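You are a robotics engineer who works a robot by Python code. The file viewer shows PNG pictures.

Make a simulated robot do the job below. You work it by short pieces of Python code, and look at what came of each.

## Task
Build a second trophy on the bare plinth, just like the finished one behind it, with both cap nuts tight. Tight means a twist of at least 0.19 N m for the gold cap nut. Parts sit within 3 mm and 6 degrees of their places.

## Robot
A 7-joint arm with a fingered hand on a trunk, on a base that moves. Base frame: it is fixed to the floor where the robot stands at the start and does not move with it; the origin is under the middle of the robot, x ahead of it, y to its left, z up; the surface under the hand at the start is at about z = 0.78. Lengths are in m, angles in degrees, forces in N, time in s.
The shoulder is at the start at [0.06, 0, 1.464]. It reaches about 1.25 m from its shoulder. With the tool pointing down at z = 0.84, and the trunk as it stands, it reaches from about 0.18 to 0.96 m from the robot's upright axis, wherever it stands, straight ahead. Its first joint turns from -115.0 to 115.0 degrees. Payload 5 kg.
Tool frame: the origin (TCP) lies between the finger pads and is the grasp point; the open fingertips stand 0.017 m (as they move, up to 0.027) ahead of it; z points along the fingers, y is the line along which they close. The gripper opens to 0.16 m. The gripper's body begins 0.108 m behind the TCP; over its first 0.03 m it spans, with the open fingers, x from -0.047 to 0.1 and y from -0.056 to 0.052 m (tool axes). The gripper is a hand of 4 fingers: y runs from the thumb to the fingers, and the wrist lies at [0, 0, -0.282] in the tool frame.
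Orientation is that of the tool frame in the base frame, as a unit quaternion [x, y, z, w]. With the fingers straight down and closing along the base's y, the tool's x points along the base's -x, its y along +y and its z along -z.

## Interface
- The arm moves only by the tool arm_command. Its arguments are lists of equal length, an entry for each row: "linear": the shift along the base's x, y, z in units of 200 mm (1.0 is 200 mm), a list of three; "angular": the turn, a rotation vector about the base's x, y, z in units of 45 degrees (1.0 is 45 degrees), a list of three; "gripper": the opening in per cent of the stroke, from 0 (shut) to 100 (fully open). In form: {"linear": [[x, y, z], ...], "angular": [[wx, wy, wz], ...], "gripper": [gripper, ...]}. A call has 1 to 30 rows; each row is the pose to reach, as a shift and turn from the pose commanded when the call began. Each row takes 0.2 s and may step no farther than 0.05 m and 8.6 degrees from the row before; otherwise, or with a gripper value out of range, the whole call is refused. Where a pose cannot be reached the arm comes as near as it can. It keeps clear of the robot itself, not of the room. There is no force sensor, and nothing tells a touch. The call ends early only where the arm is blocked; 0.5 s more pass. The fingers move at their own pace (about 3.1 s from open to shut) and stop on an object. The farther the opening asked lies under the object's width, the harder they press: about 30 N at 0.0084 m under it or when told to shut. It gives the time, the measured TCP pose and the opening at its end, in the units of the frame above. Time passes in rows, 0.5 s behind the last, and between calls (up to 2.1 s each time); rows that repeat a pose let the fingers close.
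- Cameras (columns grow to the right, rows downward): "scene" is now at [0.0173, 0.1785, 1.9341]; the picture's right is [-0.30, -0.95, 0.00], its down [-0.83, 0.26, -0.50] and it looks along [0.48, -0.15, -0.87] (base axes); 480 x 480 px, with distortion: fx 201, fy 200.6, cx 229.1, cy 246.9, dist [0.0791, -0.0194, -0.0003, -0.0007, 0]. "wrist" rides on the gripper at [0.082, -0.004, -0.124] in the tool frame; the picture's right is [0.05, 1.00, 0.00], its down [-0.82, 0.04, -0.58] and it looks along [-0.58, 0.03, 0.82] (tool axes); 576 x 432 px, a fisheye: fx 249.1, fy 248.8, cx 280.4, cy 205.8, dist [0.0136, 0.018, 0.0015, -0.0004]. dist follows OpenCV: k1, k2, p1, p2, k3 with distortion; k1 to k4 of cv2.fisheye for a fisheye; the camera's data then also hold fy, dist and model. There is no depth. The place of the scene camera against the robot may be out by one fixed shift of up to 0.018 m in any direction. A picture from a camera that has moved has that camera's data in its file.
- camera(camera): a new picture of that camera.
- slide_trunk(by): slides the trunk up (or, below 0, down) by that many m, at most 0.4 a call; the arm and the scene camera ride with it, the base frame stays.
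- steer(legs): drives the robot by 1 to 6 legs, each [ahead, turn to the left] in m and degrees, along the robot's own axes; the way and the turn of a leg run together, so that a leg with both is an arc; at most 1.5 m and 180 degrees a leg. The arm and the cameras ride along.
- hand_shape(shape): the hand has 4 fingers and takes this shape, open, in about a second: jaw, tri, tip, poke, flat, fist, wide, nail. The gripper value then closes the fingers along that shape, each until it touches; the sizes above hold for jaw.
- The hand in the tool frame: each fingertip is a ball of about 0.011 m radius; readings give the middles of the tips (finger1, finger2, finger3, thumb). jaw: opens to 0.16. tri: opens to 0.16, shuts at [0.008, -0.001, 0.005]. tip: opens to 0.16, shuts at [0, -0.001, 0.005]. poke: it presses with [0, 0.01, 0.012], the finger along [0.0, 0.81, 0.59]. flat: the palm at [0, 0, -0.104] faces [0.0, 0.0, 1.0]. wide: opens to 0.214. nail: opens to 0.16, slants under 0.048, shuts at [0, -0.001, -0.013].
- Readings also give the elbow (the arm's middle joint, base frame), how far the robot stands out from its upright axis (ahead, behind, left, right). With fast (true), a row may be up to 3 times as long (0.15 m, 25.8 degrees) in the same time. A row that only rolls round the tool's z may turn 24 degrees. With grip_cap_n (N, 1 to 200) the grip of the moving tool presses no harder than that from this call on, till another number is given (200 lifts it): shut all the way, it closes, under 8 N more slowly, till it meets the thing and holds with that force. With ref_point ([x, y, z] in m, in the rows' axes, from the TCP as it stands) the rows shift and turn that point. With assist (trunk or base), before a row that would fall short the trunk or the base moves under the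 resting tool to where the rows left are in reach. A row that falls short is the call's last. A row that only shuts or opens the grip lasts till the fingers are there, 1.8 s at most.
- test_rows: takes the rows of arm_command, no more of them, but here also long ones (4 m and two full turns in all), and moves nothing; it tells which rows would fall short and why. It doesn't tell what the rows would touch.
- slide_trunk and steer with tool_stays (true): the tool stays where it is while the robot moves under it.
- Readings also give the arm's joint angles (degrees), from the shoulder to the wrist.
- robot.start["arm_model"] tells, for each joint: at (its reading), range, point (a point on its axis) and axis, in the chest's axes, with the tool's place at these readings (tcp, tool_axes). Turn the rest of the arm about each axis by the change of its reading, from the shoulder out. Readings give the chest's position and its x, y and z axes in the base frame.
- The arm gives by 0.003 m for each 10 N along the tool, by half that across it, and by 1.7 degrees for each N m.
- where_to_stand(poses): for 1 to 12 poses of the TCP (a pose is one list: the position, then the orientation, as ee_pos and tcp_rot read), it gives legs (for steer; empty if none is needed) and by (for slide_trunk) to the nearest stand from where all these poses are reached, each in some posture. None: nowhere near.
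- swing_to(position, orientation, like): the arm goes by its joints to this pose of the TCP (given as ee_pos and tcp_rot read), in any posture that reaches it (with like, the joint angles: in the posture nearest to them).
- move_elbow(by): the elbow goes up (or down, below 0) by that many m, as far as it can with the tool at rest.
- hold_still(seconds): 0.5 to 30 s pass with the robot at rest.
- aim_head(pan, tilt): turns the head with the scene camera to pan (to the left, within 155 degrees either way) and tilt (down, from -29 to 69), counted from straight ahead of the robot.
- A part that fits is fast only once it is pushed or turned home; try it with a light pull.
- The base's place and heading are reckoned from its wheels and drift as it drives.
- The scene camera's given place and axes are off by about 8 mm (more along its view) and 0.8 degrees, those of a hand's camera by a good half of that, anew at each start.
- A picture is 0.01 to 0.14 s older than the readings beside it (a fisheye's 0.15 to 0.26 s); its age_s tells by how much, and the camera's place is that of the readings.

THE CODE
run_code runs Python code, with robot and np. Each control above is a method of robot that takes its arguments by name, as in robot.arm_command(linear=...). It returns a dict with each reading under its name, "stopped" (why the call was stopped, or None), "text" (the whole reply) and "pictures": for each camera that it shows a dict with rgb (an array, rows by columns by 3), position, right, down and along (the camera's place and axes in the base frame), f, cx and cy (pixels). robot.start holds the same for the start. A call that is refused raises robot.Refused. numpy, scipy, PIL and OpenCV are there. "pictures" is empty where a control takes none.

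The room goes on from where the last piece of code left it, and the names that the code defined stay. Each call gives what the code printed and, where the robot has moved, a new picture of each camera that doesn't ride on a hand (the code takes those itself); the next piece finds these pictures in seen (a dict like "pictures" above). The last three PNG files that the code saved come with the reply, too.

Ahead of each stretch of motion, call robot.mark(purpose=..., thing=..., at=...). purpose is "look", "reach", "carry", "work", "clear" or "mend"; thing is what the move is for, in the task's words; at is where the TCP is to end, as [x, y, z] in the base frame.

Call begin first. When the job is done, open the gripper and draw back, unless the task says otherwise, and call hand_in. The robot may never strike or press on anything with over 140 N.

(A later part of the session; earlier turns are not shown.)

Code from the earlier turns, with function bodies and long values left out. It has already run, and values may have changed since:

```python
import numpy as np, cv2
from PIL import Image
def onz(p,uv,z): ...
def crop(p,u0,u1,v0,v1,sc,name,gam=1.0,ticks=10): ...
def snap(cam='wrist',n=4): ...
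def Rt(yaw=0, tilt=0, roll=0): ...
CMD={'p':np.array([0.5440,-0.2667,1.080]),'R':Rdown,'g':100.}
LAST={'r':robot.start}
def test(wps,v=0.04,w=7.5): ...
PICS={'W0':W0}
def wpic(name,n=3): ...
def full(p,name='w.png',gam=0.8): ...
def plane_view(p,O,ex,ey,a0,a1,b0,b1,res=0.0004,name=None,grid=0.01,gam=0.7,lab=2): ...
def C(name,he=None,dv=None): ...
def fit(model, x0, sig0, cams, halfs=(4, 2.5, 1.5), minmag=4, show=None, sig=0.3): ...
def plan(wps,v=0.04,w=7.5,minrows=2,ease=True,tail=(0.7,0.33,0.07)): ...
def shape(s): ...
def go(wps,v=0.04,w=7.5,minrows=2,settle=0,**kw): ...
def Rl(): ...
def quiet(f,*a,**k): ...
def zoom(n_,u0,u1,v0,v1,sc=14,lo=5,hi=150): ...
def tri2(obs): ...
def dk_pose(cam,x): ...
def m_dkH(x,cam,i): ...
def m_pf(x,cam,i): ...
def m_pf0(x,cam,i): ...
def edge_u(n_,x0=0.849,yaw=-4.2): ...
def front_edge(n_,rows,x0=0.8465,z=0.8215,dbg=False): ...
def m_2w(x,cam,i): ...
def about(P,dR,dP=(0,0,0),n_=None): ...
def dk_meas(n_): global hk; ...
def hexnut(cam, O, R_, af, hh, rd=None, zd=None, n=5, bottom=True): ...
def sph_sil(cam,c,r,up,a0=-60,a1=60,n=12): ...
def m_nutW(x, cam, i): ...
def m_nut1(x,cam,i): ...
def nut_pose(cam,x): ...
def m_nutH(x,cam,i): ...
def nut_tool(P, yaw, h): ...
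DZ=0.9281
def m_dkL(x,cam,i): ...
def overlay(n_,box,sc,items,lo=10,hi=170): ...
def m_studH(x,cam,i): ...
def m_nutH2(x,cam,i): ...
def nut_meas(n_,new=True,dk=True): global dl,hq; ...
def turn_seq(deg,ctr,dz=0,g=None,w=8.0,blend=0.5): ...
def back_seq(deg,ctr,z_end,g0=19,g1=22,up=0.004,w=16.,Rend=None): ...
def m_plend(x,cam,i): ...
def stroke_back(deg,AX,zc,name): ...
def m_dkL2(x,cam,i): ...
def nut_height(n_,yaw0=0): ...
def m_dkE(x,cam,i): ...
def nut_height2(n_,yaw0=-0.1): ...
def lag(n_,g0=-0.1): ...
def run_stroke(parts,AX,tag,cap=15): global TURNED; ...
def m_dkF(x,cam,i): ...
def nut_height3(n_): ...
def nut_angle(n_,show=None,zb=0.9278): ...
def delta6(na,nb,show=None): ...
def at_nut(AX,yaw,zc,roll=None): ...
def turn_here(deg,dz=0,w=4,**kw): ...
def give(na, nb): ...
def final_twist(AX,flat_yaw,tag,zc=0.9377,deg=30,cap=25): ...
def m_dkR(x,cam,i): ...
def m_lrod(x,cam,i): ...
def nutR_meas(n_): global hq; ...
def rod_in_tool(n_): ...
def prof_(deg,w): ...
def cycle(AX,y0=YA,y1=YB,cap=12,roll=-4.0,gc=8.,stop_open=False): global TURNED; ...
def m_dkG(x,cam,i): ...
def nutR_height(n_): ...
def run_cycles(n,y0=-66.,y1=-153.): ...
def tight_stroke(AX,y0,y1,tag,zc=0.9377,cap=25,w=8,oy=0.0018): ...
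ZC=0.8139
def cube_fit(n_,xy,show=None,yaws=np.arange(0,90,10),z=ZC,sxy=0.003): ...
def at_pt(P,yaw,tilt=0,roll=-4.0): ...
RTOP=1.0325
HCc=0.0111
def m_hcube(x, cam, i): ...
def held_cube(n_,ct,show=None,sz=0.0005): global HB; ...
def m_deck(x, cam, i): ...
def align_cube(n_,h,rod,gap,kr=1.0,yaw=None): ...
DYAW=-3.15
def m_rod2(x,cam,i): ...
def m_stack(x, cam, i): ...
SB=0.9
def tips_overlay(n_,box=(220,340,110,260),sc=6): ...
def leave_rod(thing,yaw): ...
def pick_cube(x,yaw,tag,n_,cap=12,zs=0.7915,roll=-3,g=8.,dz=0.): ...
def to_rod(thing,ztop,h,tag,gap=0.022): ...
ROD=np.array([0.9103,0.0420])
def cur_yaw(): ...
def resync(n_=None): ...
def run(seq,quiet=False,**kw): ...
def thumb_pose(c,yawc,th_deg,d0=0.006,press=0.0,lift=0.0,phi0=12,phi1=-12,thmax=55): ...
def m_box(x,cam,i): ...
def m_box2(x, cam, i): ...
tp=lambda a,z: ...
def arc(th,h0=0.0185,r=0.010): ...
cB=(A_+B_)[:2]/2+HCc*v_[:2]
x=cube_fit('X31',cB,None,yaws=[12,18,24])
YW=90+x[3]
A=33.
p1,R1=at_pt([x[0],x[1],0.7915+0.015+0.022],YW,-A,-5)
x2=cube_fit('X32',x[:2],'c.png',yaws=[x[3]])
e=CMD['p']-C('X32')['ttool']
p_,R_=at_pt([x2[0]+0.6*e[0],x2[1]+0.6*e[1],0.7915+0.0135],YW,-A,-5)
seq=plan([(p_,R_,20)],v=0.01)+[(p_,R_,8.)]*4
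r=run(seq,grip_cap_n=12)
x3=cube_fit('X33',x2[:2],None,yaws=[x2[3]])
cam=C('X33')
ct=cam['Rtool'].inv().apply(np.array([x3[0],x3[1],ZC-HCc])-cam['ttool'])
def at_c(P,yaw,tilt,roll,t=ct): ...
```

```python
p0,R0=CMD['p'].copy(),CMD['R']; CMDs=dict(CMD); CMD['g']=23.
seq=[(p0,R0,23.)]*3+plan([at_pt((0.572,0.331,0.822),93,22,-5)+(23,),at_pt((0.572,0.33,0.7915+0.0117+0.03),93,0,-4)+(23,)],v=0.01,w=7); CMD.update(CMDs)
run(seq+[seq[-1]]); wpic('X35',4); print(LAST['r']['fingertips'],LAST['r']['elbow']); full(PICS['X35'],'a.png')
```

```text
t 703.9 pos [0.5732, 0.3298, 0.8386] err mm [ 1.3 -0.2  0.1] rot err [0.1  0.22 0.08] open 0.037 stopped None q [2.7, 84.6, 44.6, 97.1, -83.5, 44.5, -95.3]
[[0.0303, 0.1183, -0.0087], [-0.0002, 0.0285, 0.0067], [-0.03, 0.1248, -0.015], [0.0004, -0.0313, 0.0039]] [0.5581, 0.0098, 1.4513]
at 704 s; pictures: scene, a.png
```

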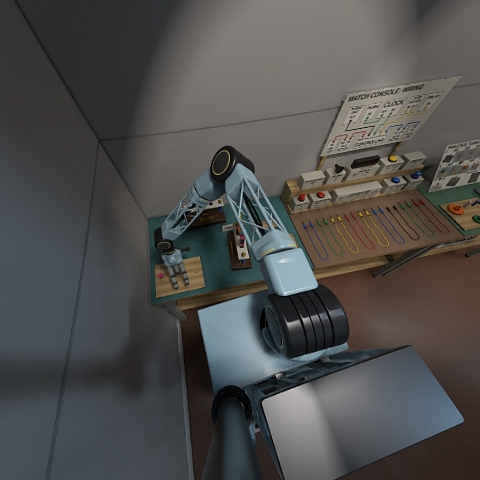

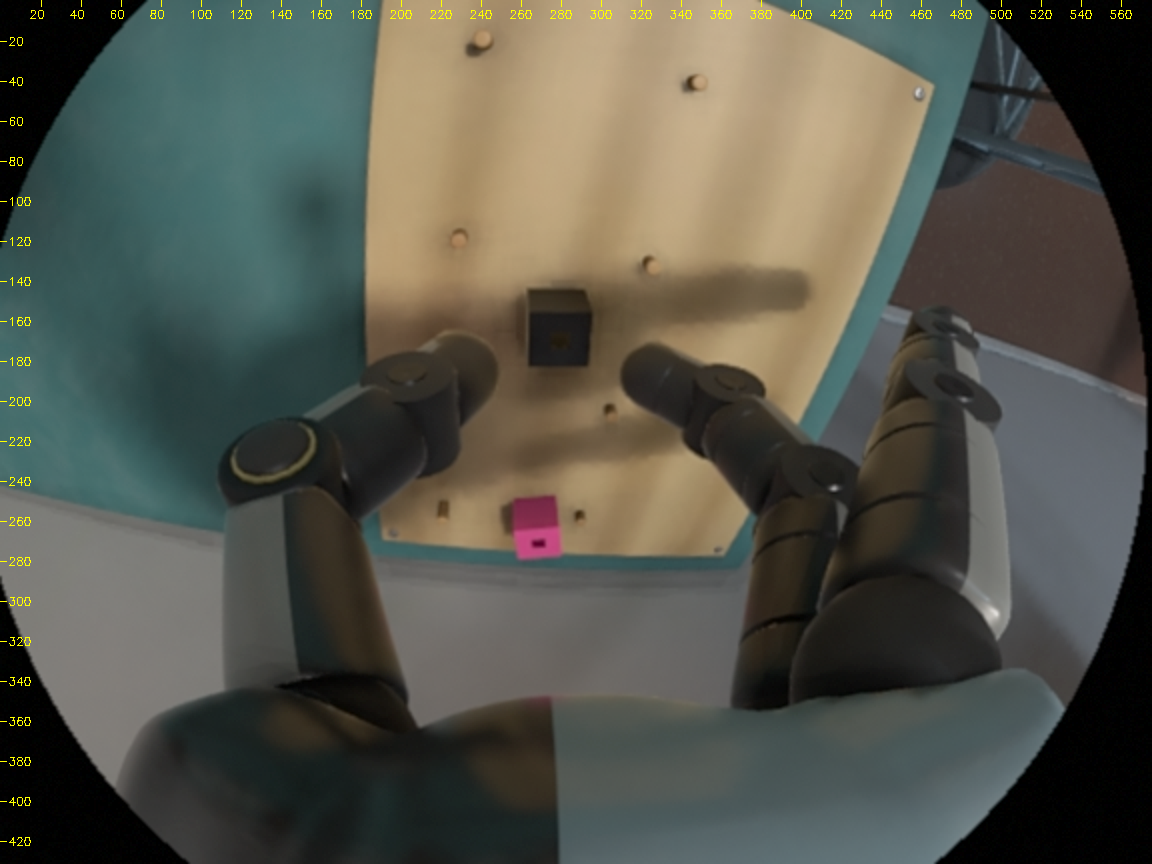

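```python
x=cube_fit('X35',(0.572,0.33),None,yaws=[-4,3,10],sxy=0.004)
robot.mark(purpose='reach',thing='black cube',at=[float(x[0]),float(x[1]),0.809])
h=pick_cube(x,90+x[3],'X36','X35',roll=-3,dz=0.0005)
Image.fromarray(zoom('X36',220,340,120,230,7,5,200)).save('a.png')
def to_rod(thing,ztop,h,tag,gap=0.022,roll=-3):
    robot.mark(purpose='carry',thing=thing,at=[0.911,0.040,ztop+0.019])
    t=h['t']*[1,0.6,1]+[0,0,0.0005]; R_=Rt(90+DYAW,0,roll); p_=np.array([ROD[0],ROD[1],RTOP+gap+HCc])-R_.apply(t); y0=cur_yaw(); assert abs(y0-87)<30
    go([(CMD['p']+[0,0,0.035],None,None),((0.70,0.24,0.94),Rt(y0+0.4*(87-y0),0,-3),None),((0.83,0.10,1.07),Rt(y0+0.85*(87-y0),0,roll),None),(p_,R_,None)],v=[0.015,0.033,0.033,0.028],settle=2)
    wpic(tag,4); print(LAST['r']['fingertips']); return held_cube(tag,t,'c.png',sz=0.0005)
ROD=np.array([0.9100,0.0418])
if 0.012<LAST['r']['opening']<0.0225:
    h37=to_rod('black cube',DZ+0.0669,h,'X37')
    RZ0=DZ+0.0669; RZ1=1.025
    xs=fit(m_stack,[0.9100,0.041,DYAW],[.003,.003,2],[C('X37')],halfs=(3,2,1.2),minmag=2)
    xd=fit(m_deck,[0.9104,0.041,DYAW],[.003,.003,2],[C('X37')],halfs=(3,2,1.2),minmag=2)
    Image.fromarray(zoom('X37',230,330,90,220,7,5,200)).save('b.png')
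```

```text
fit [0.5708, 0.33077, 0.81389, 3.35846, 0.01096, 0.00335] sd [9e-05, 0.00013, 0.0001, 0.79044, 6e-05, 8e-05] n 44 med 0.21
t 707.2 pos [0.5704, 0.3315, 0.8099] err mm [0.2 0.9 0.9] rot err [0.09 0.08 0.13] open 0.018 stopped None q [1.0, 86.4, 42.3, 95.6, -86.3, 42.3, -93.5]
[[0.0298, 0.1024, 0.002], [0.0, 0.0178, 0.0052], [-0.0297, 0.0991, 0.0033], [0.0001, -0.022, 0.0036]]
X36 cube ctr [0.5708 0.3316 0.8028] in tool [-0.6  -0.89  6.85] bottom [0.5706 0.3317 0.7917] lean x,y deg [ 1.1 -0.5] yaw 4.3
t 711.9 pos [0.9103, 0.0387, 1.074] err mm [ 0.5 -2.5  1. ] rot err [ 0.08 -0.08  0.15] open 0.0179 stopped None q [22.0, 78.2, 56.9, 61.6, -60.3, 70.5, -147.1]
[[0.0298, 0.1024, 0.002], [0.0, 0.0178, 0.0052], [-0.0296, 0.0944, 0.005], [0.0006, -0.0209, 0.004]]
X37 cube ctr [0.9103 0.0405 1.0653] in tool [-1.   -1.02  7.87] bottom [0.9104 0.0403 1.0542] lean x,y deg [-0.3  1.1] yaw -3.5
fit [0.90975, 0.04038, -1.77676] sd [9e-05, 0.00014, 1.02011] n 61 med 0.17
fit [0.91019, 0.04053, -3.1823] sd [0.00021, 0.00019, 0.24494] n 36 med 0.10
at 712 s; pictures: scene, a.png, c.png, b.png
```

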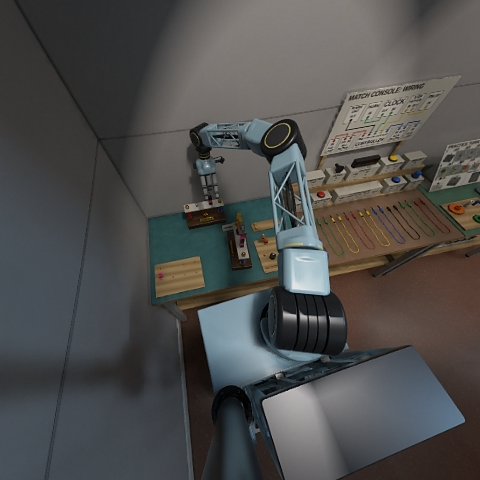

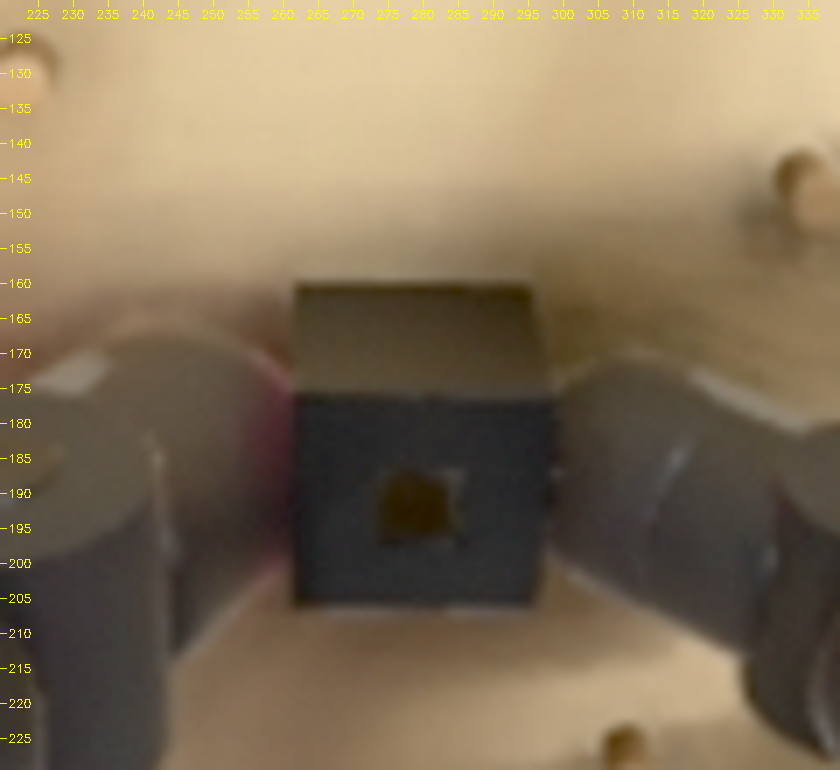

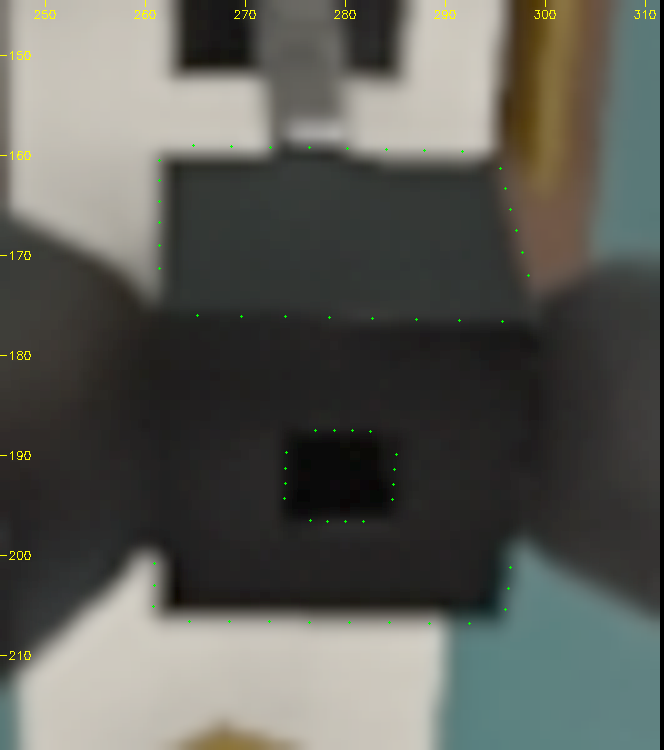

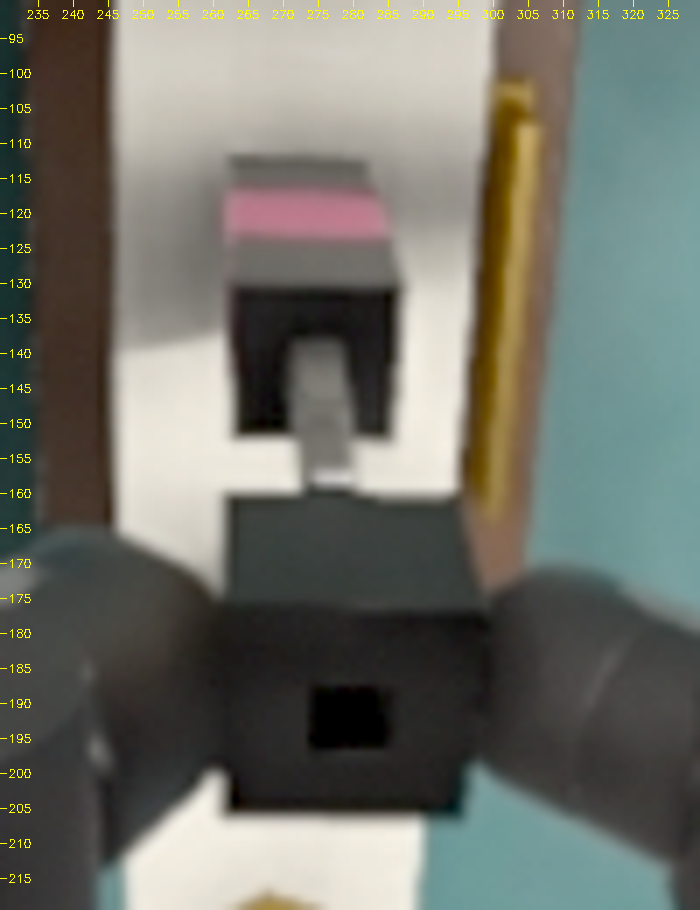

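```python
def place_cube(n0,h0,rod0,ztop,tags,by=0.0009,use_stack=True):
    global RZ0,RZ1,SB
    p_,R_=align_cube(n0,h0,np.array(rod0)+[0,by],0.003,kr=0.5)
    go([(p_,R_,None)],v=0.01,w=2,settle=1); wpic(tags[0],4)
    h1=held_cube(tags[0],h0['t'],None,sz=0.0003); RZ0=ztop; RZ1=1.005; SB=0.5
    xs=fit(m_stack,[rod0[0],rod0[1],DYAW],[.003,.003,2],[C(tags[0])],halfs=(3,2,1.2),minmag=2)
    xd=fit(m_deck,[rod0[0],rod0[1],DYAW],[.003,.003,2],[C(tags[0])],halfs=(3,2,1.2),minmag=2)
    rod=(xs[:2]+xd[:2])/2 if use_stack else xd[:2]; corr=rod+[0,by]-h1['bot'][:2]; print('corr',corr)
    ims=[zoom(tags[0],230,330,100,220,5,5,200)]
    if np.abs(corr).max()<0.0025 and np.abs(xs[:2]-xd[:2]).max()<0.0012:
        p_=CMD['p']+np.r_[0.9*corr,-(h1['bot'][2]-RTOP)-0.008]
        go([(np.r_[p_[:2],CMD['p'][2]-0.001],None,None),(p_,None,None)],v=0.003,settle=1); wpic(tags[1],3)
        h2=held_cube(tags[1],h1['t'],None,sz=0.0006); ims.append(zoom(tags[1],230,330,100,220,5,5,200))
        d=h2['t']-h1['t']; ez=LAST['r']['ee_pos'][2]-CMD['p'][2]; print(d,ez)
        if np.abs(d).max()<0.0018 and ez<0.0022:
            sh=CMD['R'].apply(d*[1,1,0])*[1,1,0]; p_=CMD['p']+0.7*sh; dz=h2['bot'][2]-ztop
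            go([(p_+[0,0,-dz],None,None)],v=0.008,settle=1); wpic(tags[2],3); held_cube(tags[2],h2['t'],None,sz=0.0008); ims.append(zoom(tags[2],230,330,100,220,5,5,200))
    Image.fromarray(np.hstack(ims)).save('b.png')
place_cube('X37',h37,(0.9099,0.0405),DZ+0.0669,('X38','X39','X40'))
```

```text
t 713.0 pos [0.9112, 0.0419, 1.0551] err mm [ 1.8 -0.2  0.9] rot err [-0.12  0.09 -0.05] open 0.0179 stopped None q [21.5, 79.5, 56.3, 60.8, -60.3, 69.7, -147.4]
X38 cube ctr [0.911  0.0429 1.0465] in tool [-1.01 -0.96  8.03] bottom [0.9109 0.0427 1.0354] lean x,y deg [0.5 1. ] yaw -3.3
fit [0.91072, 0.04153, -3.05695] sd [0.0002, 0.00014, 1.1064] n 28 med 0.20
fit [0.91104, 0.04145, -3.19914] sd [0.00018, 0.00017, 0.21679] n 36 med 0.09
corr [-0.     -0.0003]
t 714.5 pos [0.9099, 0.0421, 1.0433] err mm [ 0.5  0.2 -0. ] rot err [-0.12  0.09 -0.05] open 0.0171 stopped None q [21.3, 80.2, 55.9, 60.6, -60.4, 69.0, -147.5]
X39 cube ctr [0.9102 0.0437 1.0354] in tool [-1.55 -1.11  8.19] bottom [0.9102 0.0436 1.0243] lean x,y deg [-0.2  0.2] yaw -3.7
[-0.0005 -0.0001  0.0002] -1.5587010212758656e-05
t 716.0 pos [0.9098, 0.0415, 1.0148] err mm [ 0.3 -0.7  0.8] rot err [-0.12  0.09 -0.05] open 0.0171 stopped None q [20.6, 82.1, 54.7, 59.3, -60.8, 67.5, -147.8]
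X40 cube ctr [0.9097 0.043  1.0064] in tool [-1.21 -0.9   7.89] bottom [0.9098 0.0429 0.9953] lean x,y deg [-0.8  0.8] yaw -3.1
at 716 s; pictures: scene, b.png
```

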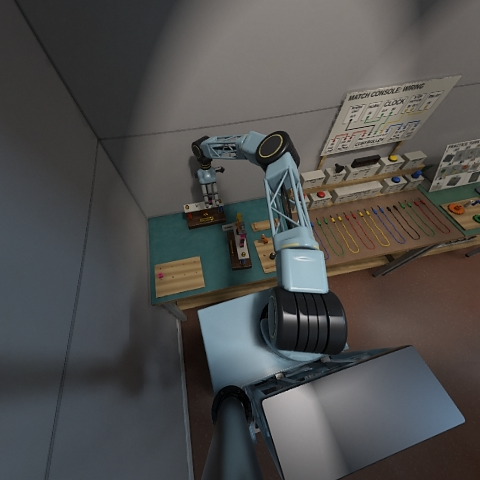

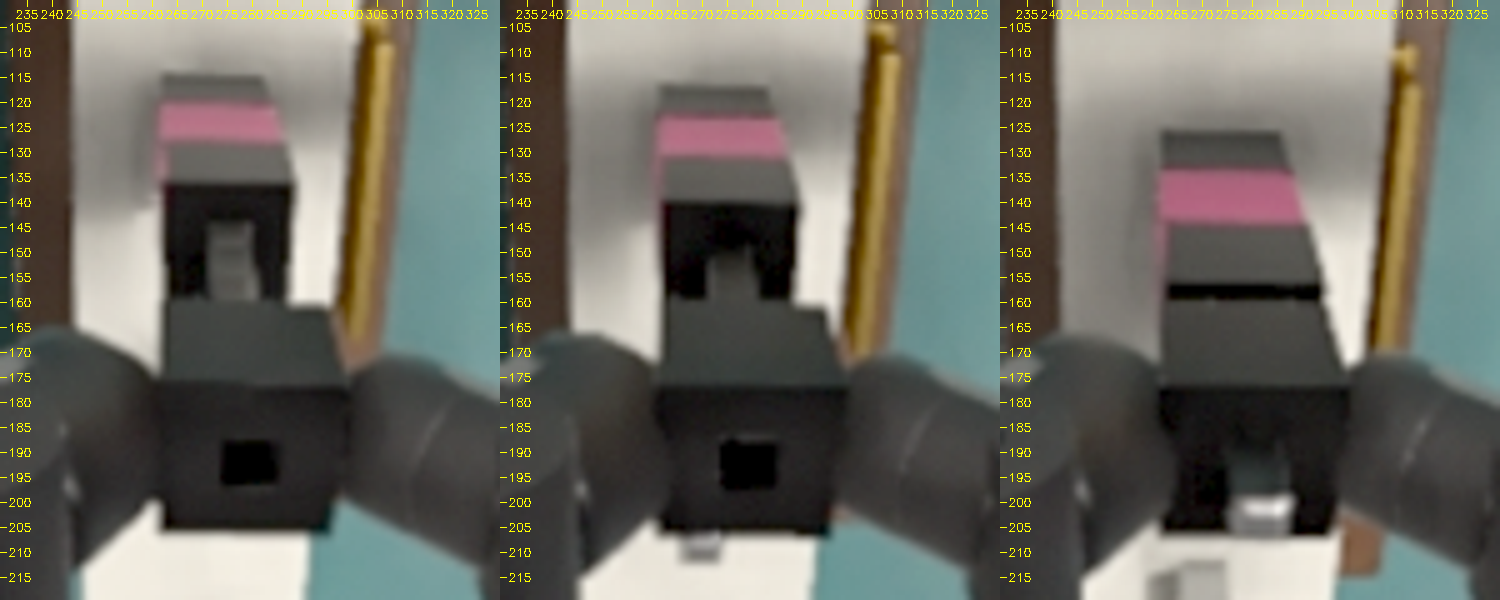

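```python
Image.fromarray(np.hstack([zoom('X1',215,305,180,250,6,5,200),zoom('X35',210,300,230,300,6,5,200),zoom('W140',405,475,70,140,6,5,200)])).save('a.png')
for n_ in ('X1','X35','W140','X19'): print(n_, np.round(quiet(cube_fit,n_,(0.571,0.4403),None,yaws=[9.4])[:4],4))
for n_,uvs in (('X35',[(220,280),(300,284),(360,284)]),('X19',[(230,287),(300,294),(360,294)]),('X1',[(200,279),(290,244)])): print(n_,np.round(onz(C(n_),np.array(uvs,float),0.785),4).tolist())
plane_view(C('X1'),(0,0,0.8037),(0,-1,0),(1,0,0),-0.52,-0.39,0.51,0.65,res=0.0002,name='b.png');
```

```text
X1 [0.5711 0.4403 0.8139 9.6628]
X35 [0.5703 0.4413 0.8139 8.0161]
W140 [0.5708 0.4401 0.8139 9.0893]
X19 [0.5696 0.4431 0.8139 8.9402]
X35 [[0.624, 0.4958, 0.785], [0.5253, 0.5024, 0.785], [0.4406, 0.5088, 0.785]]
X19 [[0.6342, 0.4892, 0.785], [0.538, 0.5028, 0.785], [0.4447, 0.5088, 0.785]]
X1 [[0.7044, 0.4906, 0.785], [0.578, 0.499, 0.785]]
at 716 s; pictures: a.png, b.png
```

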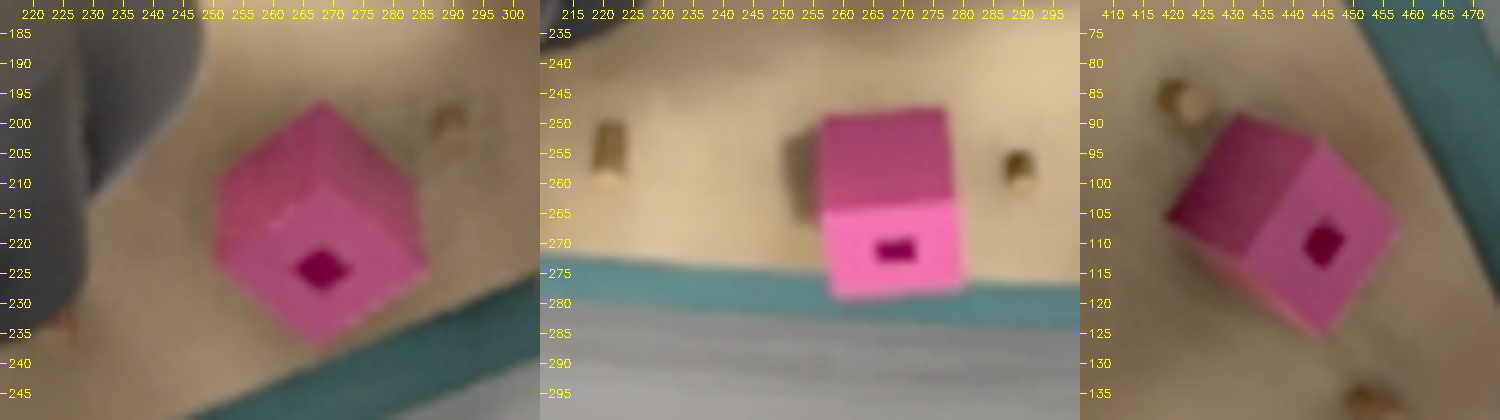

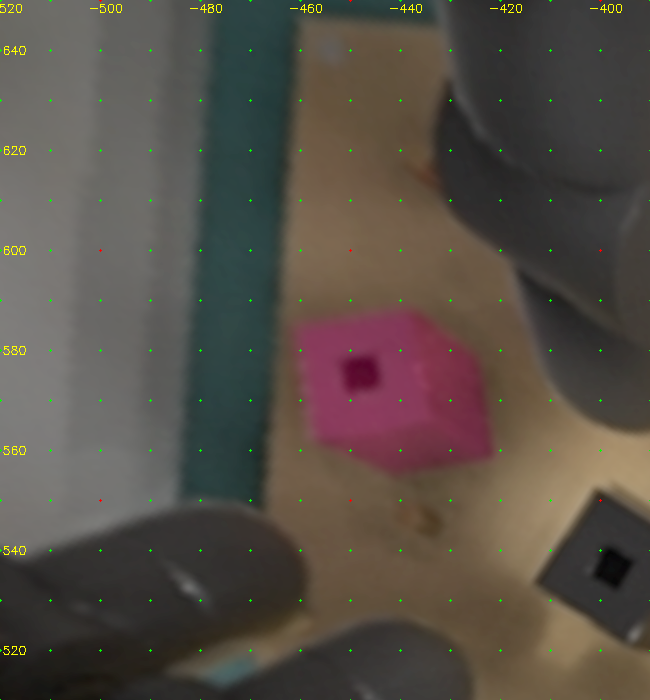

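```python
tri2([('X1',(290,202.7)),('X35',(289.6,260.2)),('W140',(423.2,87.2))]); tri2([('X1',(289.3,199.3)),('X35',(289.2,256.0))]); tri2([('X35',(221,259.3)),('W140',(455,137.5))])
print(onz(C('X35'),np.array([[289.2,256.],[221,251]]),0.7915))
print(onz(C('X1'),np.array([[392,50.],[490,20.]]),0.0),onz(C('X1'),np.array([[394,55.],[495,25.]]),0.08))
print(onz(C('X35'),np.array([[445,153.],[540,196.]]),0.0))
for n_,uv in (('X31',(252.5,118)),('X32',(252.5,144)),('X30',(201.5,151))): print(onz(C(n_),np.array([uv]),0.8037))
tri2([('X35',(229.5,119)),('X32',(195,302.5))]);tri2([('X35',(325.5,133)),('X32',(304.5,258)),('X30',(263.3,234))]);
```

```text
[0.5478 0.4414 0.7984] [ 0.16  0.17  0.08 -0.32  0.11  0.1 ]
[0.5478 0.4409 0.7933] [-0.    0.03  0.02 -0.03]
[0.6171 0.4384 0.8009] [ 0.53 -0.85  1.05  0.16]
[[0.5474 0.4429 0.7915]
 [0.6184 0.4375 0.7915]]
[[ 0.0303  0.5558  0.    ]
 [-0.5516  0.5958  0.    ]] [[ 0.0686  0.5572  0.08  ]
 [-0.4914  0.6021  0.08  ]]
[[-0.3806  0.575  -0.    ]
 [-1.7243  0.7544  0.    ]]
[[0.6026 0.2341 0.8037]]
[[0.6013 0.2371 0.8037]]
[[0.6039 0.2348 0.8037]]
[  13480.6743   54177.0072 -133321.3358] [ -1.52  25.41   8.27 -23.98]
[0.5376 0.3074 0.7984] [ 0.34  1.75 -0.7  -1.54  0.67 -0.49]
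at 716 s; pictures: none, as the robot has not moved
```

```python
leave_rod('black cube',88); wpic('X41',3); Image.fromarray(zoom('X41',220,340,60,200,6,5,200)).save('a.png')
robot.mark(purpose='reach',thing='pink cube',at=[0.571,0.438,0.812])
p1,R1=at_pt([0.571,0.438,0.7915+0.016+0.03],99.2,8,-4)
go([((0.82,0.14,1.06),Rt(90,2,-3),22),((0.63,0.38,0.92),Rt(97,7,-4),21),(p1,R1,20)],v=0.045,settle=2)
wpic('X42',4); x=cube_fit('X42',(0.571,0.4403),'c.png',yaws=[9.2]); full(PICS['X42'],'b.png'); print(LAST['r']['fingertips'])
```

```text
t 718.5 pos [0.8952, 0.0493, 1.0785] err mm [ 0.2 -0.7  0.5] rot err [ 0.03 -0.   -0.11] open 0.0342 stopped None q [22.6, 77.2, 57.0, 65.3, -60.8, 69.6, -145.3]
t 722.0 pos [0.5711, 0.4377, 0.8428] err mm [0.1 0.5 0. ] rot err [-0.04 -0.06 -0.37] open 0.0331 stopped None q [-3.0, 87.1, 47.6, 90.1, -78.4, 40.7, -104.2]
fit [0.56852, 0.4414, 0.8139, 9.08643, 0.01119, 0.0033] sd [0.00011, 0.00012, 0.0001, 0.91035, 7e-05, 8e-05] n 44 med 0.12
[[0.0296, 0.1241, -0.015], [-0.001, 0.0269, 0.0054], [-0.0297, 0.1241, -0.0155], [0.0003, -0.0283, 0.0037]]
at 722 s; pictures: scene, a.png, c.png, b.png
```

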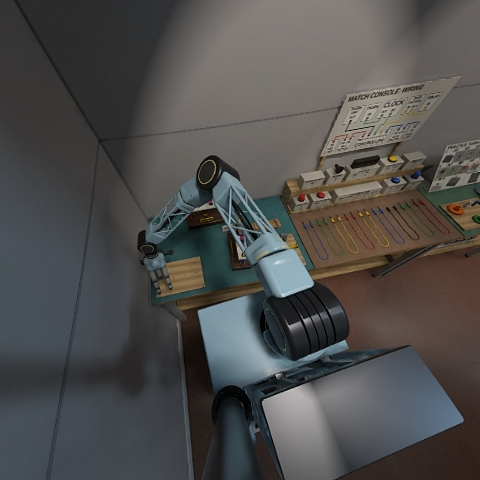

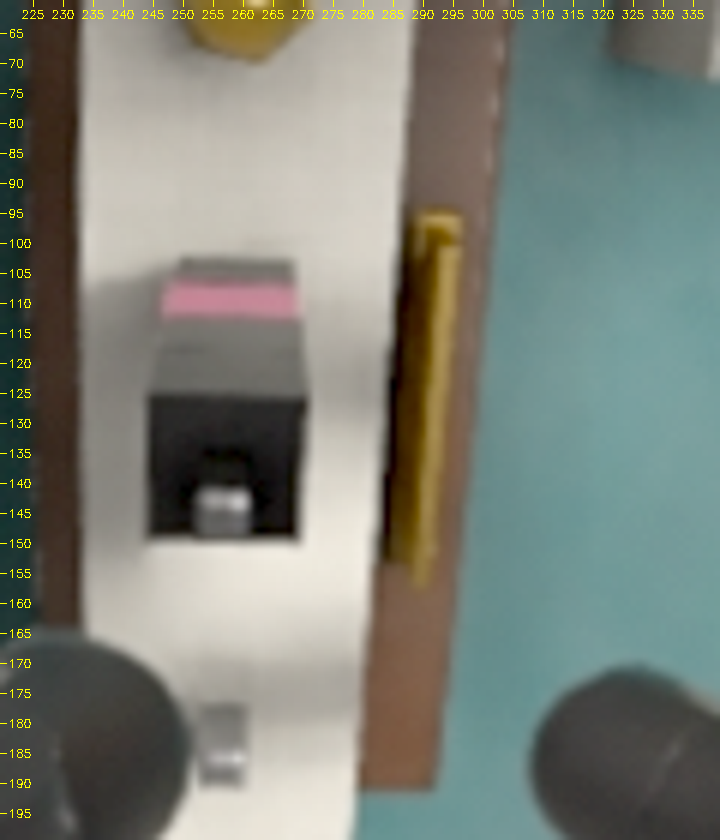

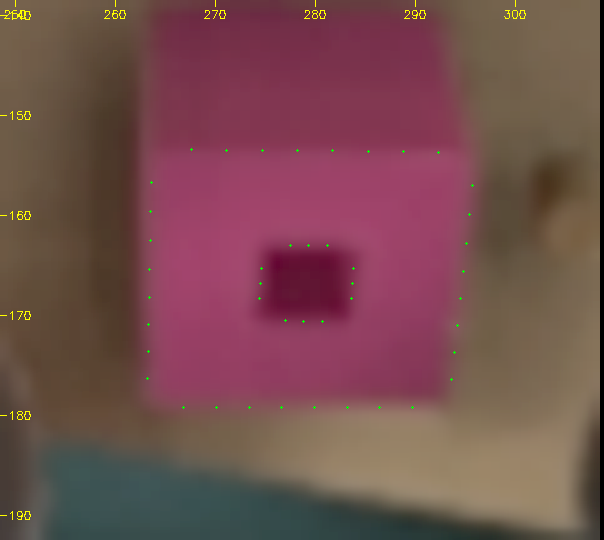

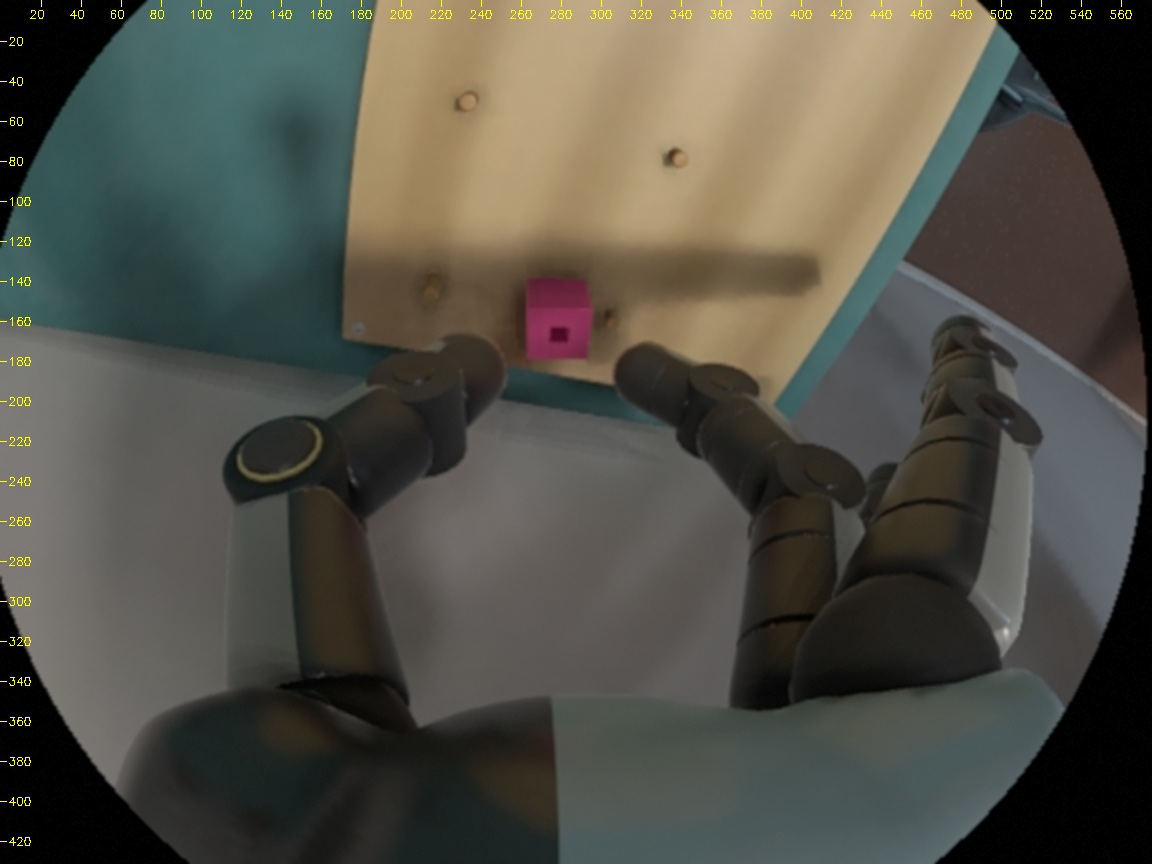

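```python
p_,R_=at_pt([0.5692,0.4390,0.7915+0.0150],99.1,8,-4)
seq=plan([(p_,R_,19)],v=0.012)+[(p_,R_,8.)]*4
r=run(seq,grip_cap_n=12); print(r['fingertips']); wpic('X43',3)
cam=C('X43'); xg=cube_fit('X43',x[:2],None,yaws=[9]); ct=cam['Rtool'].inv().apply(np.array([xg[0],xg[1],ZC-HCc])-cam['ttool']); h=held_cube('X43',ct,sz=0.0001)
Image.fromarray(zoom('X43',220,340,120,230,7,5,200)).save('a.png')
```

```text
t 724.5 pos [0.5678, 0.4365, 0.8107] err mm [-1.4 -1.7 -1.1] rot err [-0.04  0.09 -0.01] open 0.0234 stopped None q [-3.4, 90.7, 47.5, 87.6, -80.6, 40.5, -104.3]
[[0.0299, 0.1142, -0.0061], [0.0, 0.0241, 0.0057], [-0.0295, 0.1147, -0.0062], [-0.0001, -0.0171, 0.0017]]
fit [0.56372, 0.44068, 0.8139, 11.90649, 0.01112, 0.00336] sd [0.00021, 0.00015, 0.0001, 1.23021, 7e-05, 0.0001] n 31 med 0.30
X43 cube ctr [0.5636 0.4409 0.8028] in tool [-2.68  3.3   8.75] bottom [0.5642 0.441  0.7917] lean x,y deg [-3.2 -0.7] yaw 6.9
at 725 s; pictures: scene, a.png
```

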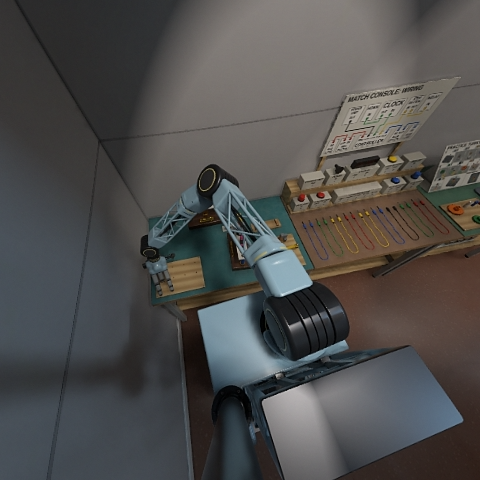

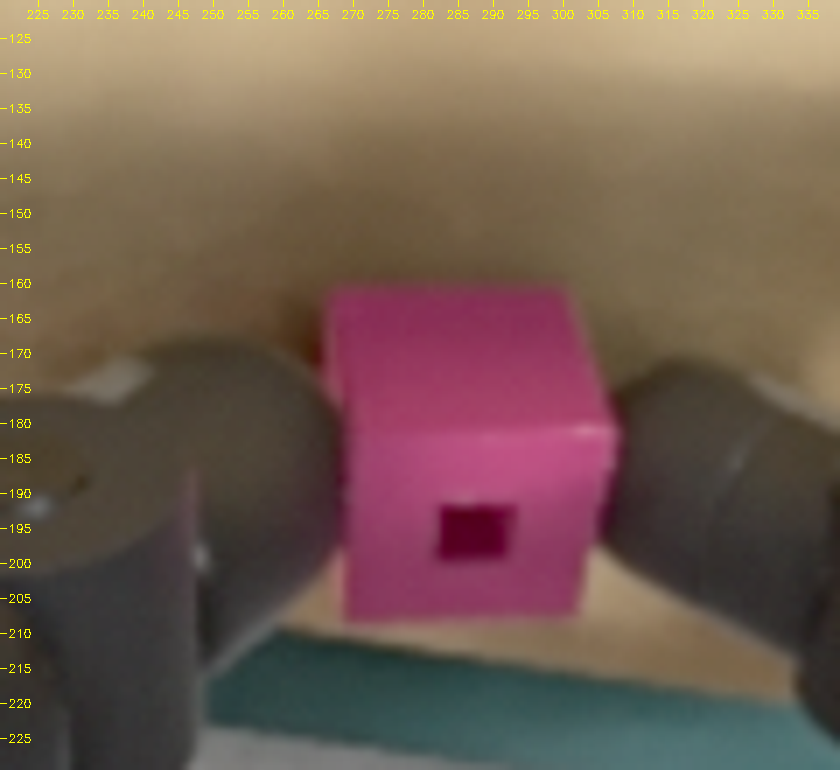

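```python
robot.mark(purpose='carry',thing='pink cube',at=[0.911,0.040,DZ+0.0892+0.019])
t=h['t']*[1,0.2,1]+[0,0,0.0005]; R_=Rt(90+DYAW,8,-4); p_=np.array([ROD[0],ROD[1],RTOP+0.022+HCc])-R_.apply(t)
go([(CMD['p']+[0.002,-0.008,0.03],None,None),((0.60,0.38,0.865),Rt(97,8,-4),None),((0.72,0.22,0.94),Rt(92,8,-4),None),((0.83,0.10,1.07),Rt(88,8,-4),None),(p_,R_,None)],v=[0.012,0.025,0.033,0.033,0.028],settle=2)
wpic('X44',4); print(LAST['r']['fingertips']); h44=held_cube('X44',t,'c.png',sz=0.0005)
RZ0=DZ+0.0885; RZ1=1.0; SB=0.5
xs=fit(m_stack,[0.9100,0.041,DYAW],[.003,.003,2],[C('X44')],halfs=(3,2,1.2),minmag=2,show='a.png')
xd=fit(m_deck,[0.9104,0.041,DYAW],[.003,.003,2],[C('X44')],halfs=(3,2,1.2),minmag=2)
Image.fromarray(zoom('X44',230,330,70,220,7,5,200)).save('b.png')
```

```text
t 729.9 pos [0.9123, 0.0378, 1.0742] err mm [ 1.2 -0.  -0.1] rot err [-0.15  0.28  0.13] open 0.0126 stopped None q [25.0, 80.5, 60.3, 60.4, -56.3, 69.7, -152.0]
[[0.0299, 0.1242, -0.0151], [0.0, 0.0164, 0.0062], [-0.0301, 0.1252, -0.0145], [-0.0001, -0.0187, 0.0038]]
X44 cube ctr [0.9092 0.0414 1.0649] in tool [-1.89  1.62  9.34] bottom [0.9087 0.0404 1.0538] lean x,y deg [2.6 5.1] yaw -1.3
fit [0.9104, 0.04001, -2.80245] sd [0.00017, 0.00015, 1.09638] n 28 med 0.18
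fit [0.9101, 0.03987, -3.07307] sd [0.0002, 0.00019, 0.23397] n 36 med 0.13
at 730 s; pictures: scene, c.png, a.png, b.png
```

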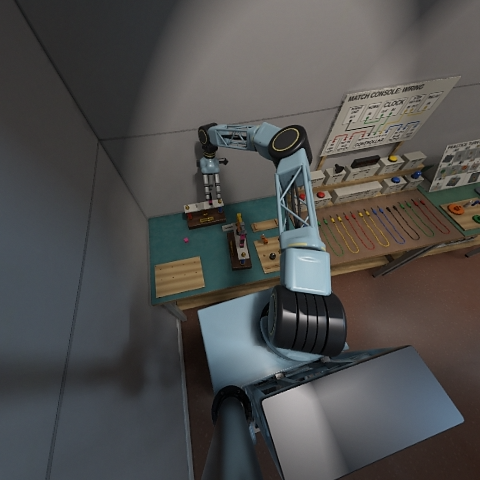

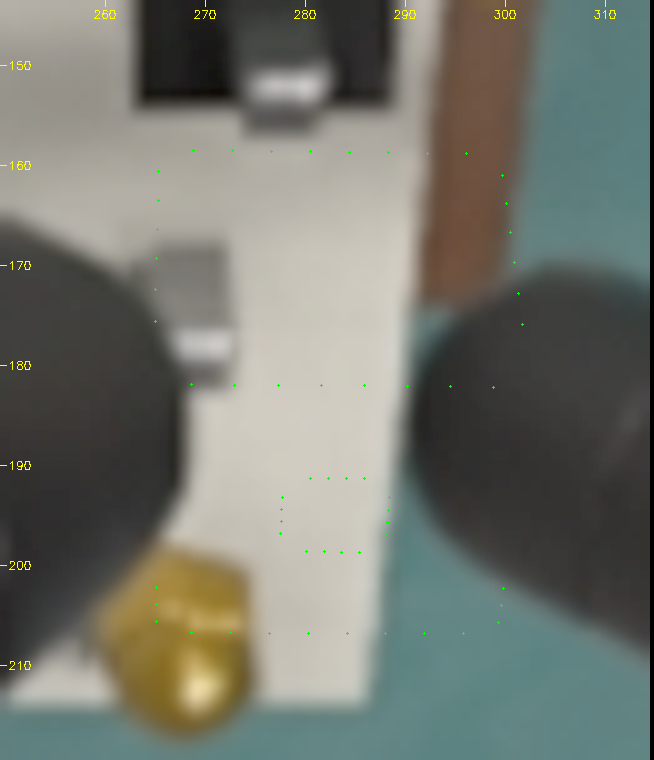

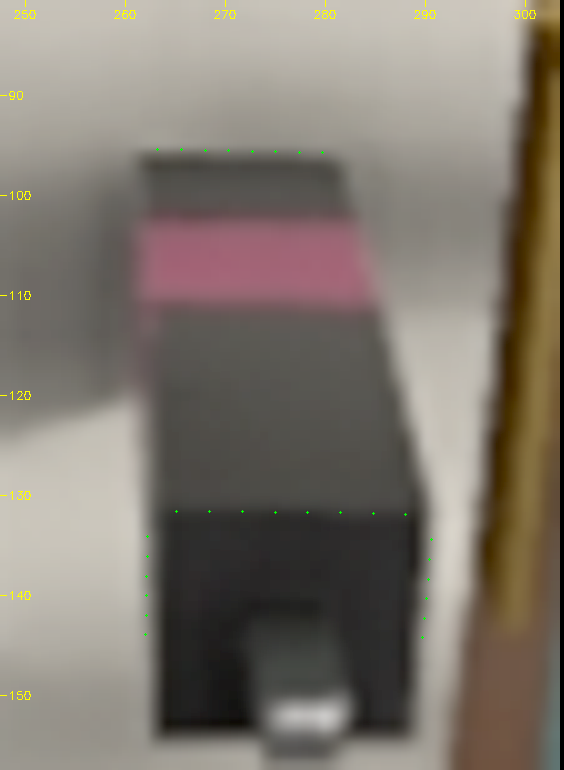

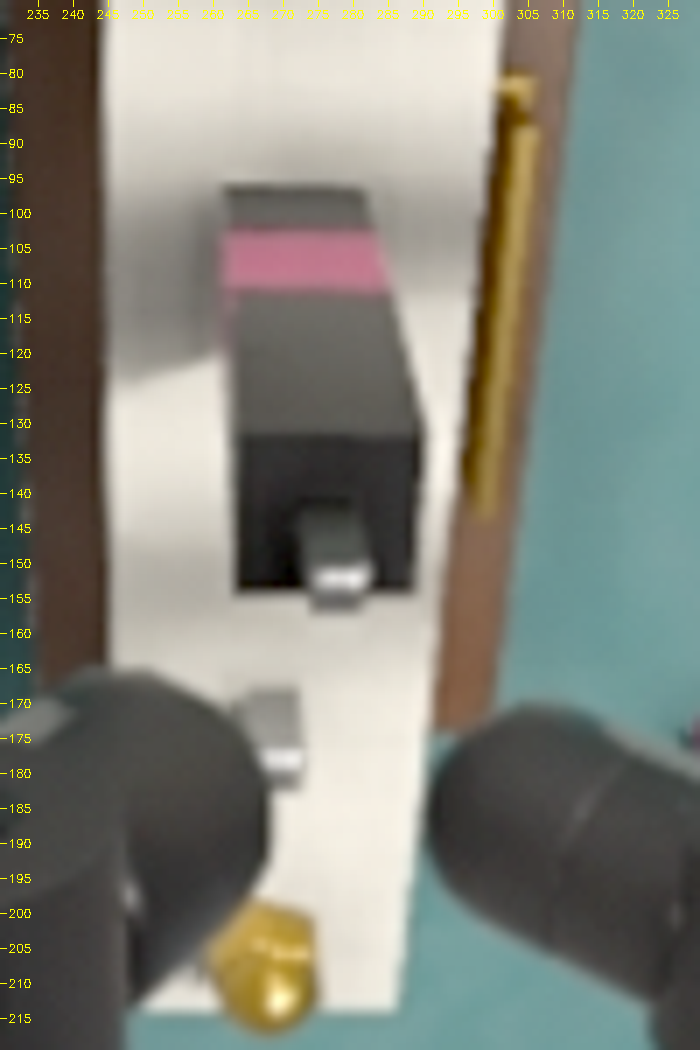

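```python
full(PICS['X44'],'a.png'); s=snap('scene',8); crop(s,160,220,215,265,16,'b.png',0.8); Image.fromarray(zoom('X44',310,370,150,200,14,5,200)).save('c.png')
im=s['rgb'].astype(float); m=(im[...,0]-im[...,1]); sub=m[230:250,176:196]; w_=np.maximum(sub-20,0); vv,uu=np.mgrid[230:250,176:196]; uv=np.array([[(uu*w_).sum(),(vv*w_).sum()]])/w_.sum(); print(uv); 
s['model']=s.get('model','pinhole'); print(onz(s,uv,0.80)); SC1=s
sub=im[195:205,203:215]; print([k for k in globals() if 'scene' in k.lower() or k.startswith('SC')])
```

```text
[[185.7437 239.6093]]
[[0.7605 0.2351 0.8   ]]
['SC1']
at 730 s; pictures: a.png, b.png, c.png
```

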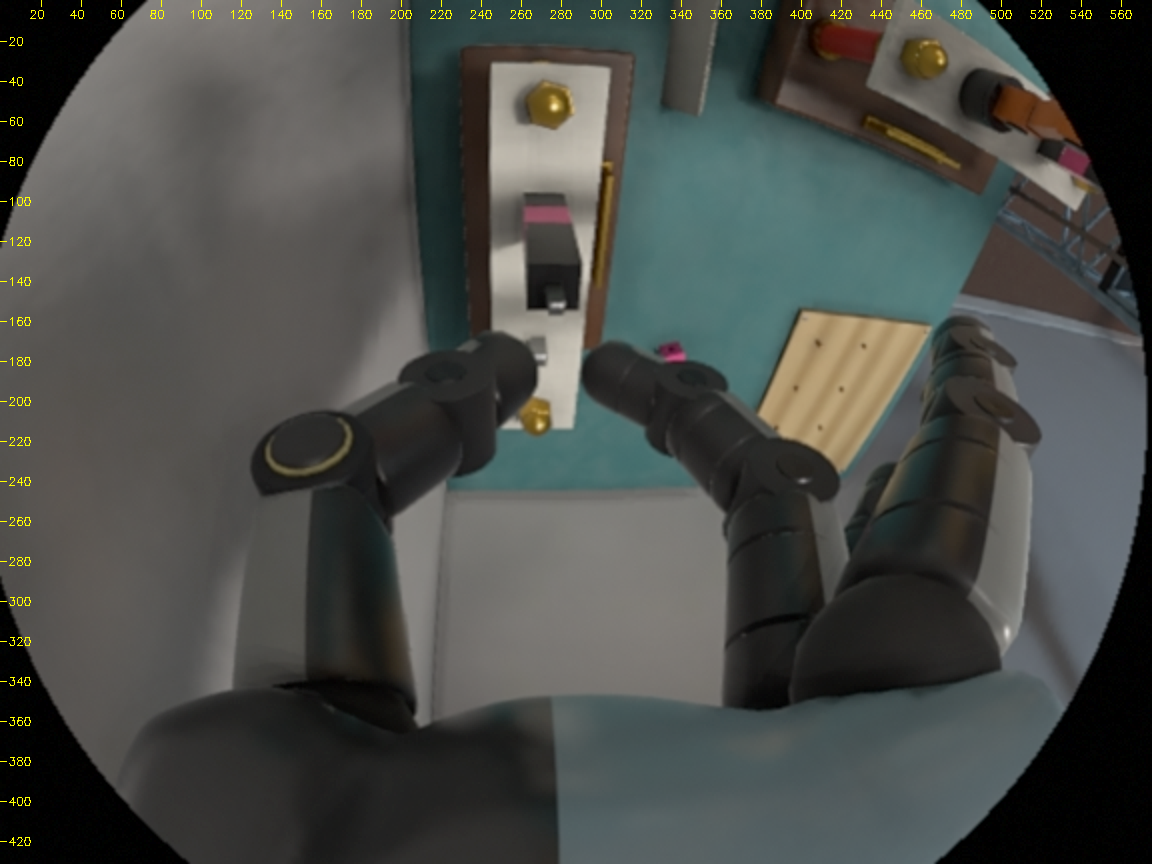

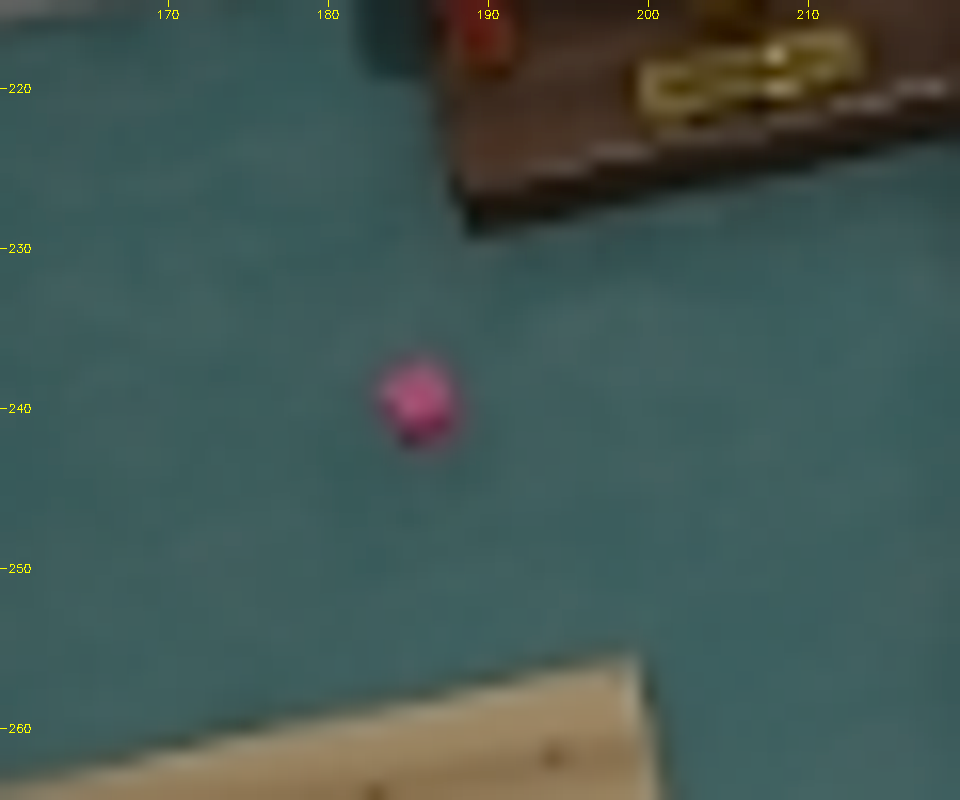

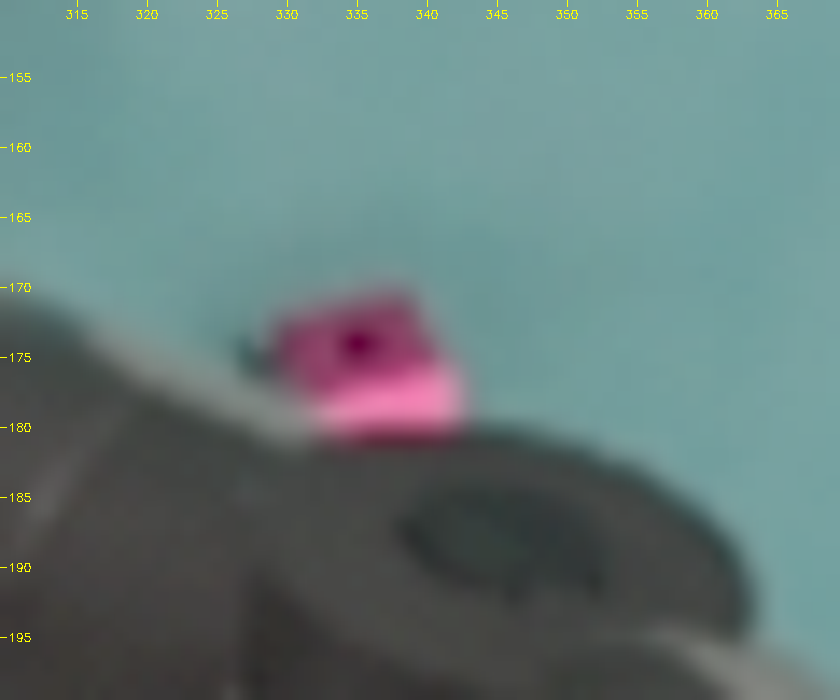

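```python
cam=C('X44'); E=onz(cam,np.array([[328.8,172.8],[338.7,170.2]]),0.785); d=E[0]-E[1]; yw=np.degrees(np.arctan2(d[1],d[0])); u=np.array([-np.sin(np.radians(yw)),np.cos(np.radians(yw)),0]); cP=E.mean(0)+u*HCc; print(E,yw,cP)
robot.mark(purpose='mend',thing='pink cube (fell on its side)',at=[float(cP[0]),float(cP[1]),0.802])
YW=90+yw; p1,R1=at_pt([cP[0],cP[1],0.785+0.0125+0.03],YW,-33,-4)
wps=[((0.85,0.13,1.06),Rt(92,0,-4),16),((cP[0]+0.005,cP[1]-0.005,0.93),Rt(YW-2,-25,-4),22),(p1,R1,23)]
test(wps); go(wps,v=0.04,settle=2); wpic('X45',4); full(PICS['X45'],'a.png'); x=cube_fit('X45',cP[:2],'c.png',yaws=yw+np.arange(-15,16,5),z=0.8073,sxy=0.005)
```

```text
[[0.787  0.2434 0.785 ]
 [0.7663 0.2372 0.785 ]] 16.740093043273266 [0.7735 0.2509 0.785 ]
13 every row is in reach
fingertips at the last pose, as now bent (base frame): [[0.659, 0.206, 0.869], [0.758, 0.246, 0.828], [0.643, 0.254, 0.836], [0.791, 0.256, 0.828]]
t 733.0 pos [0.7723, 0.2553, 0.8322] err mm [-0.2  1.6  0.2] rot err [ 0.08  0.13 -0.33] open 0.0348 stopped None q [-12.0, 92.6, 37.6, 59.0, -80.2, 73.1, -124.7]
fit [0.77264, 0.25551, 0.8073, 16.44736, 0.01107, 0.00336] sd [0.00012, 0.0001, 0.0001, 0.76708, 6e-05, 0.0001] n 34 med 0.12
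at 733 s; pictures: scene, a.png, c.png
```

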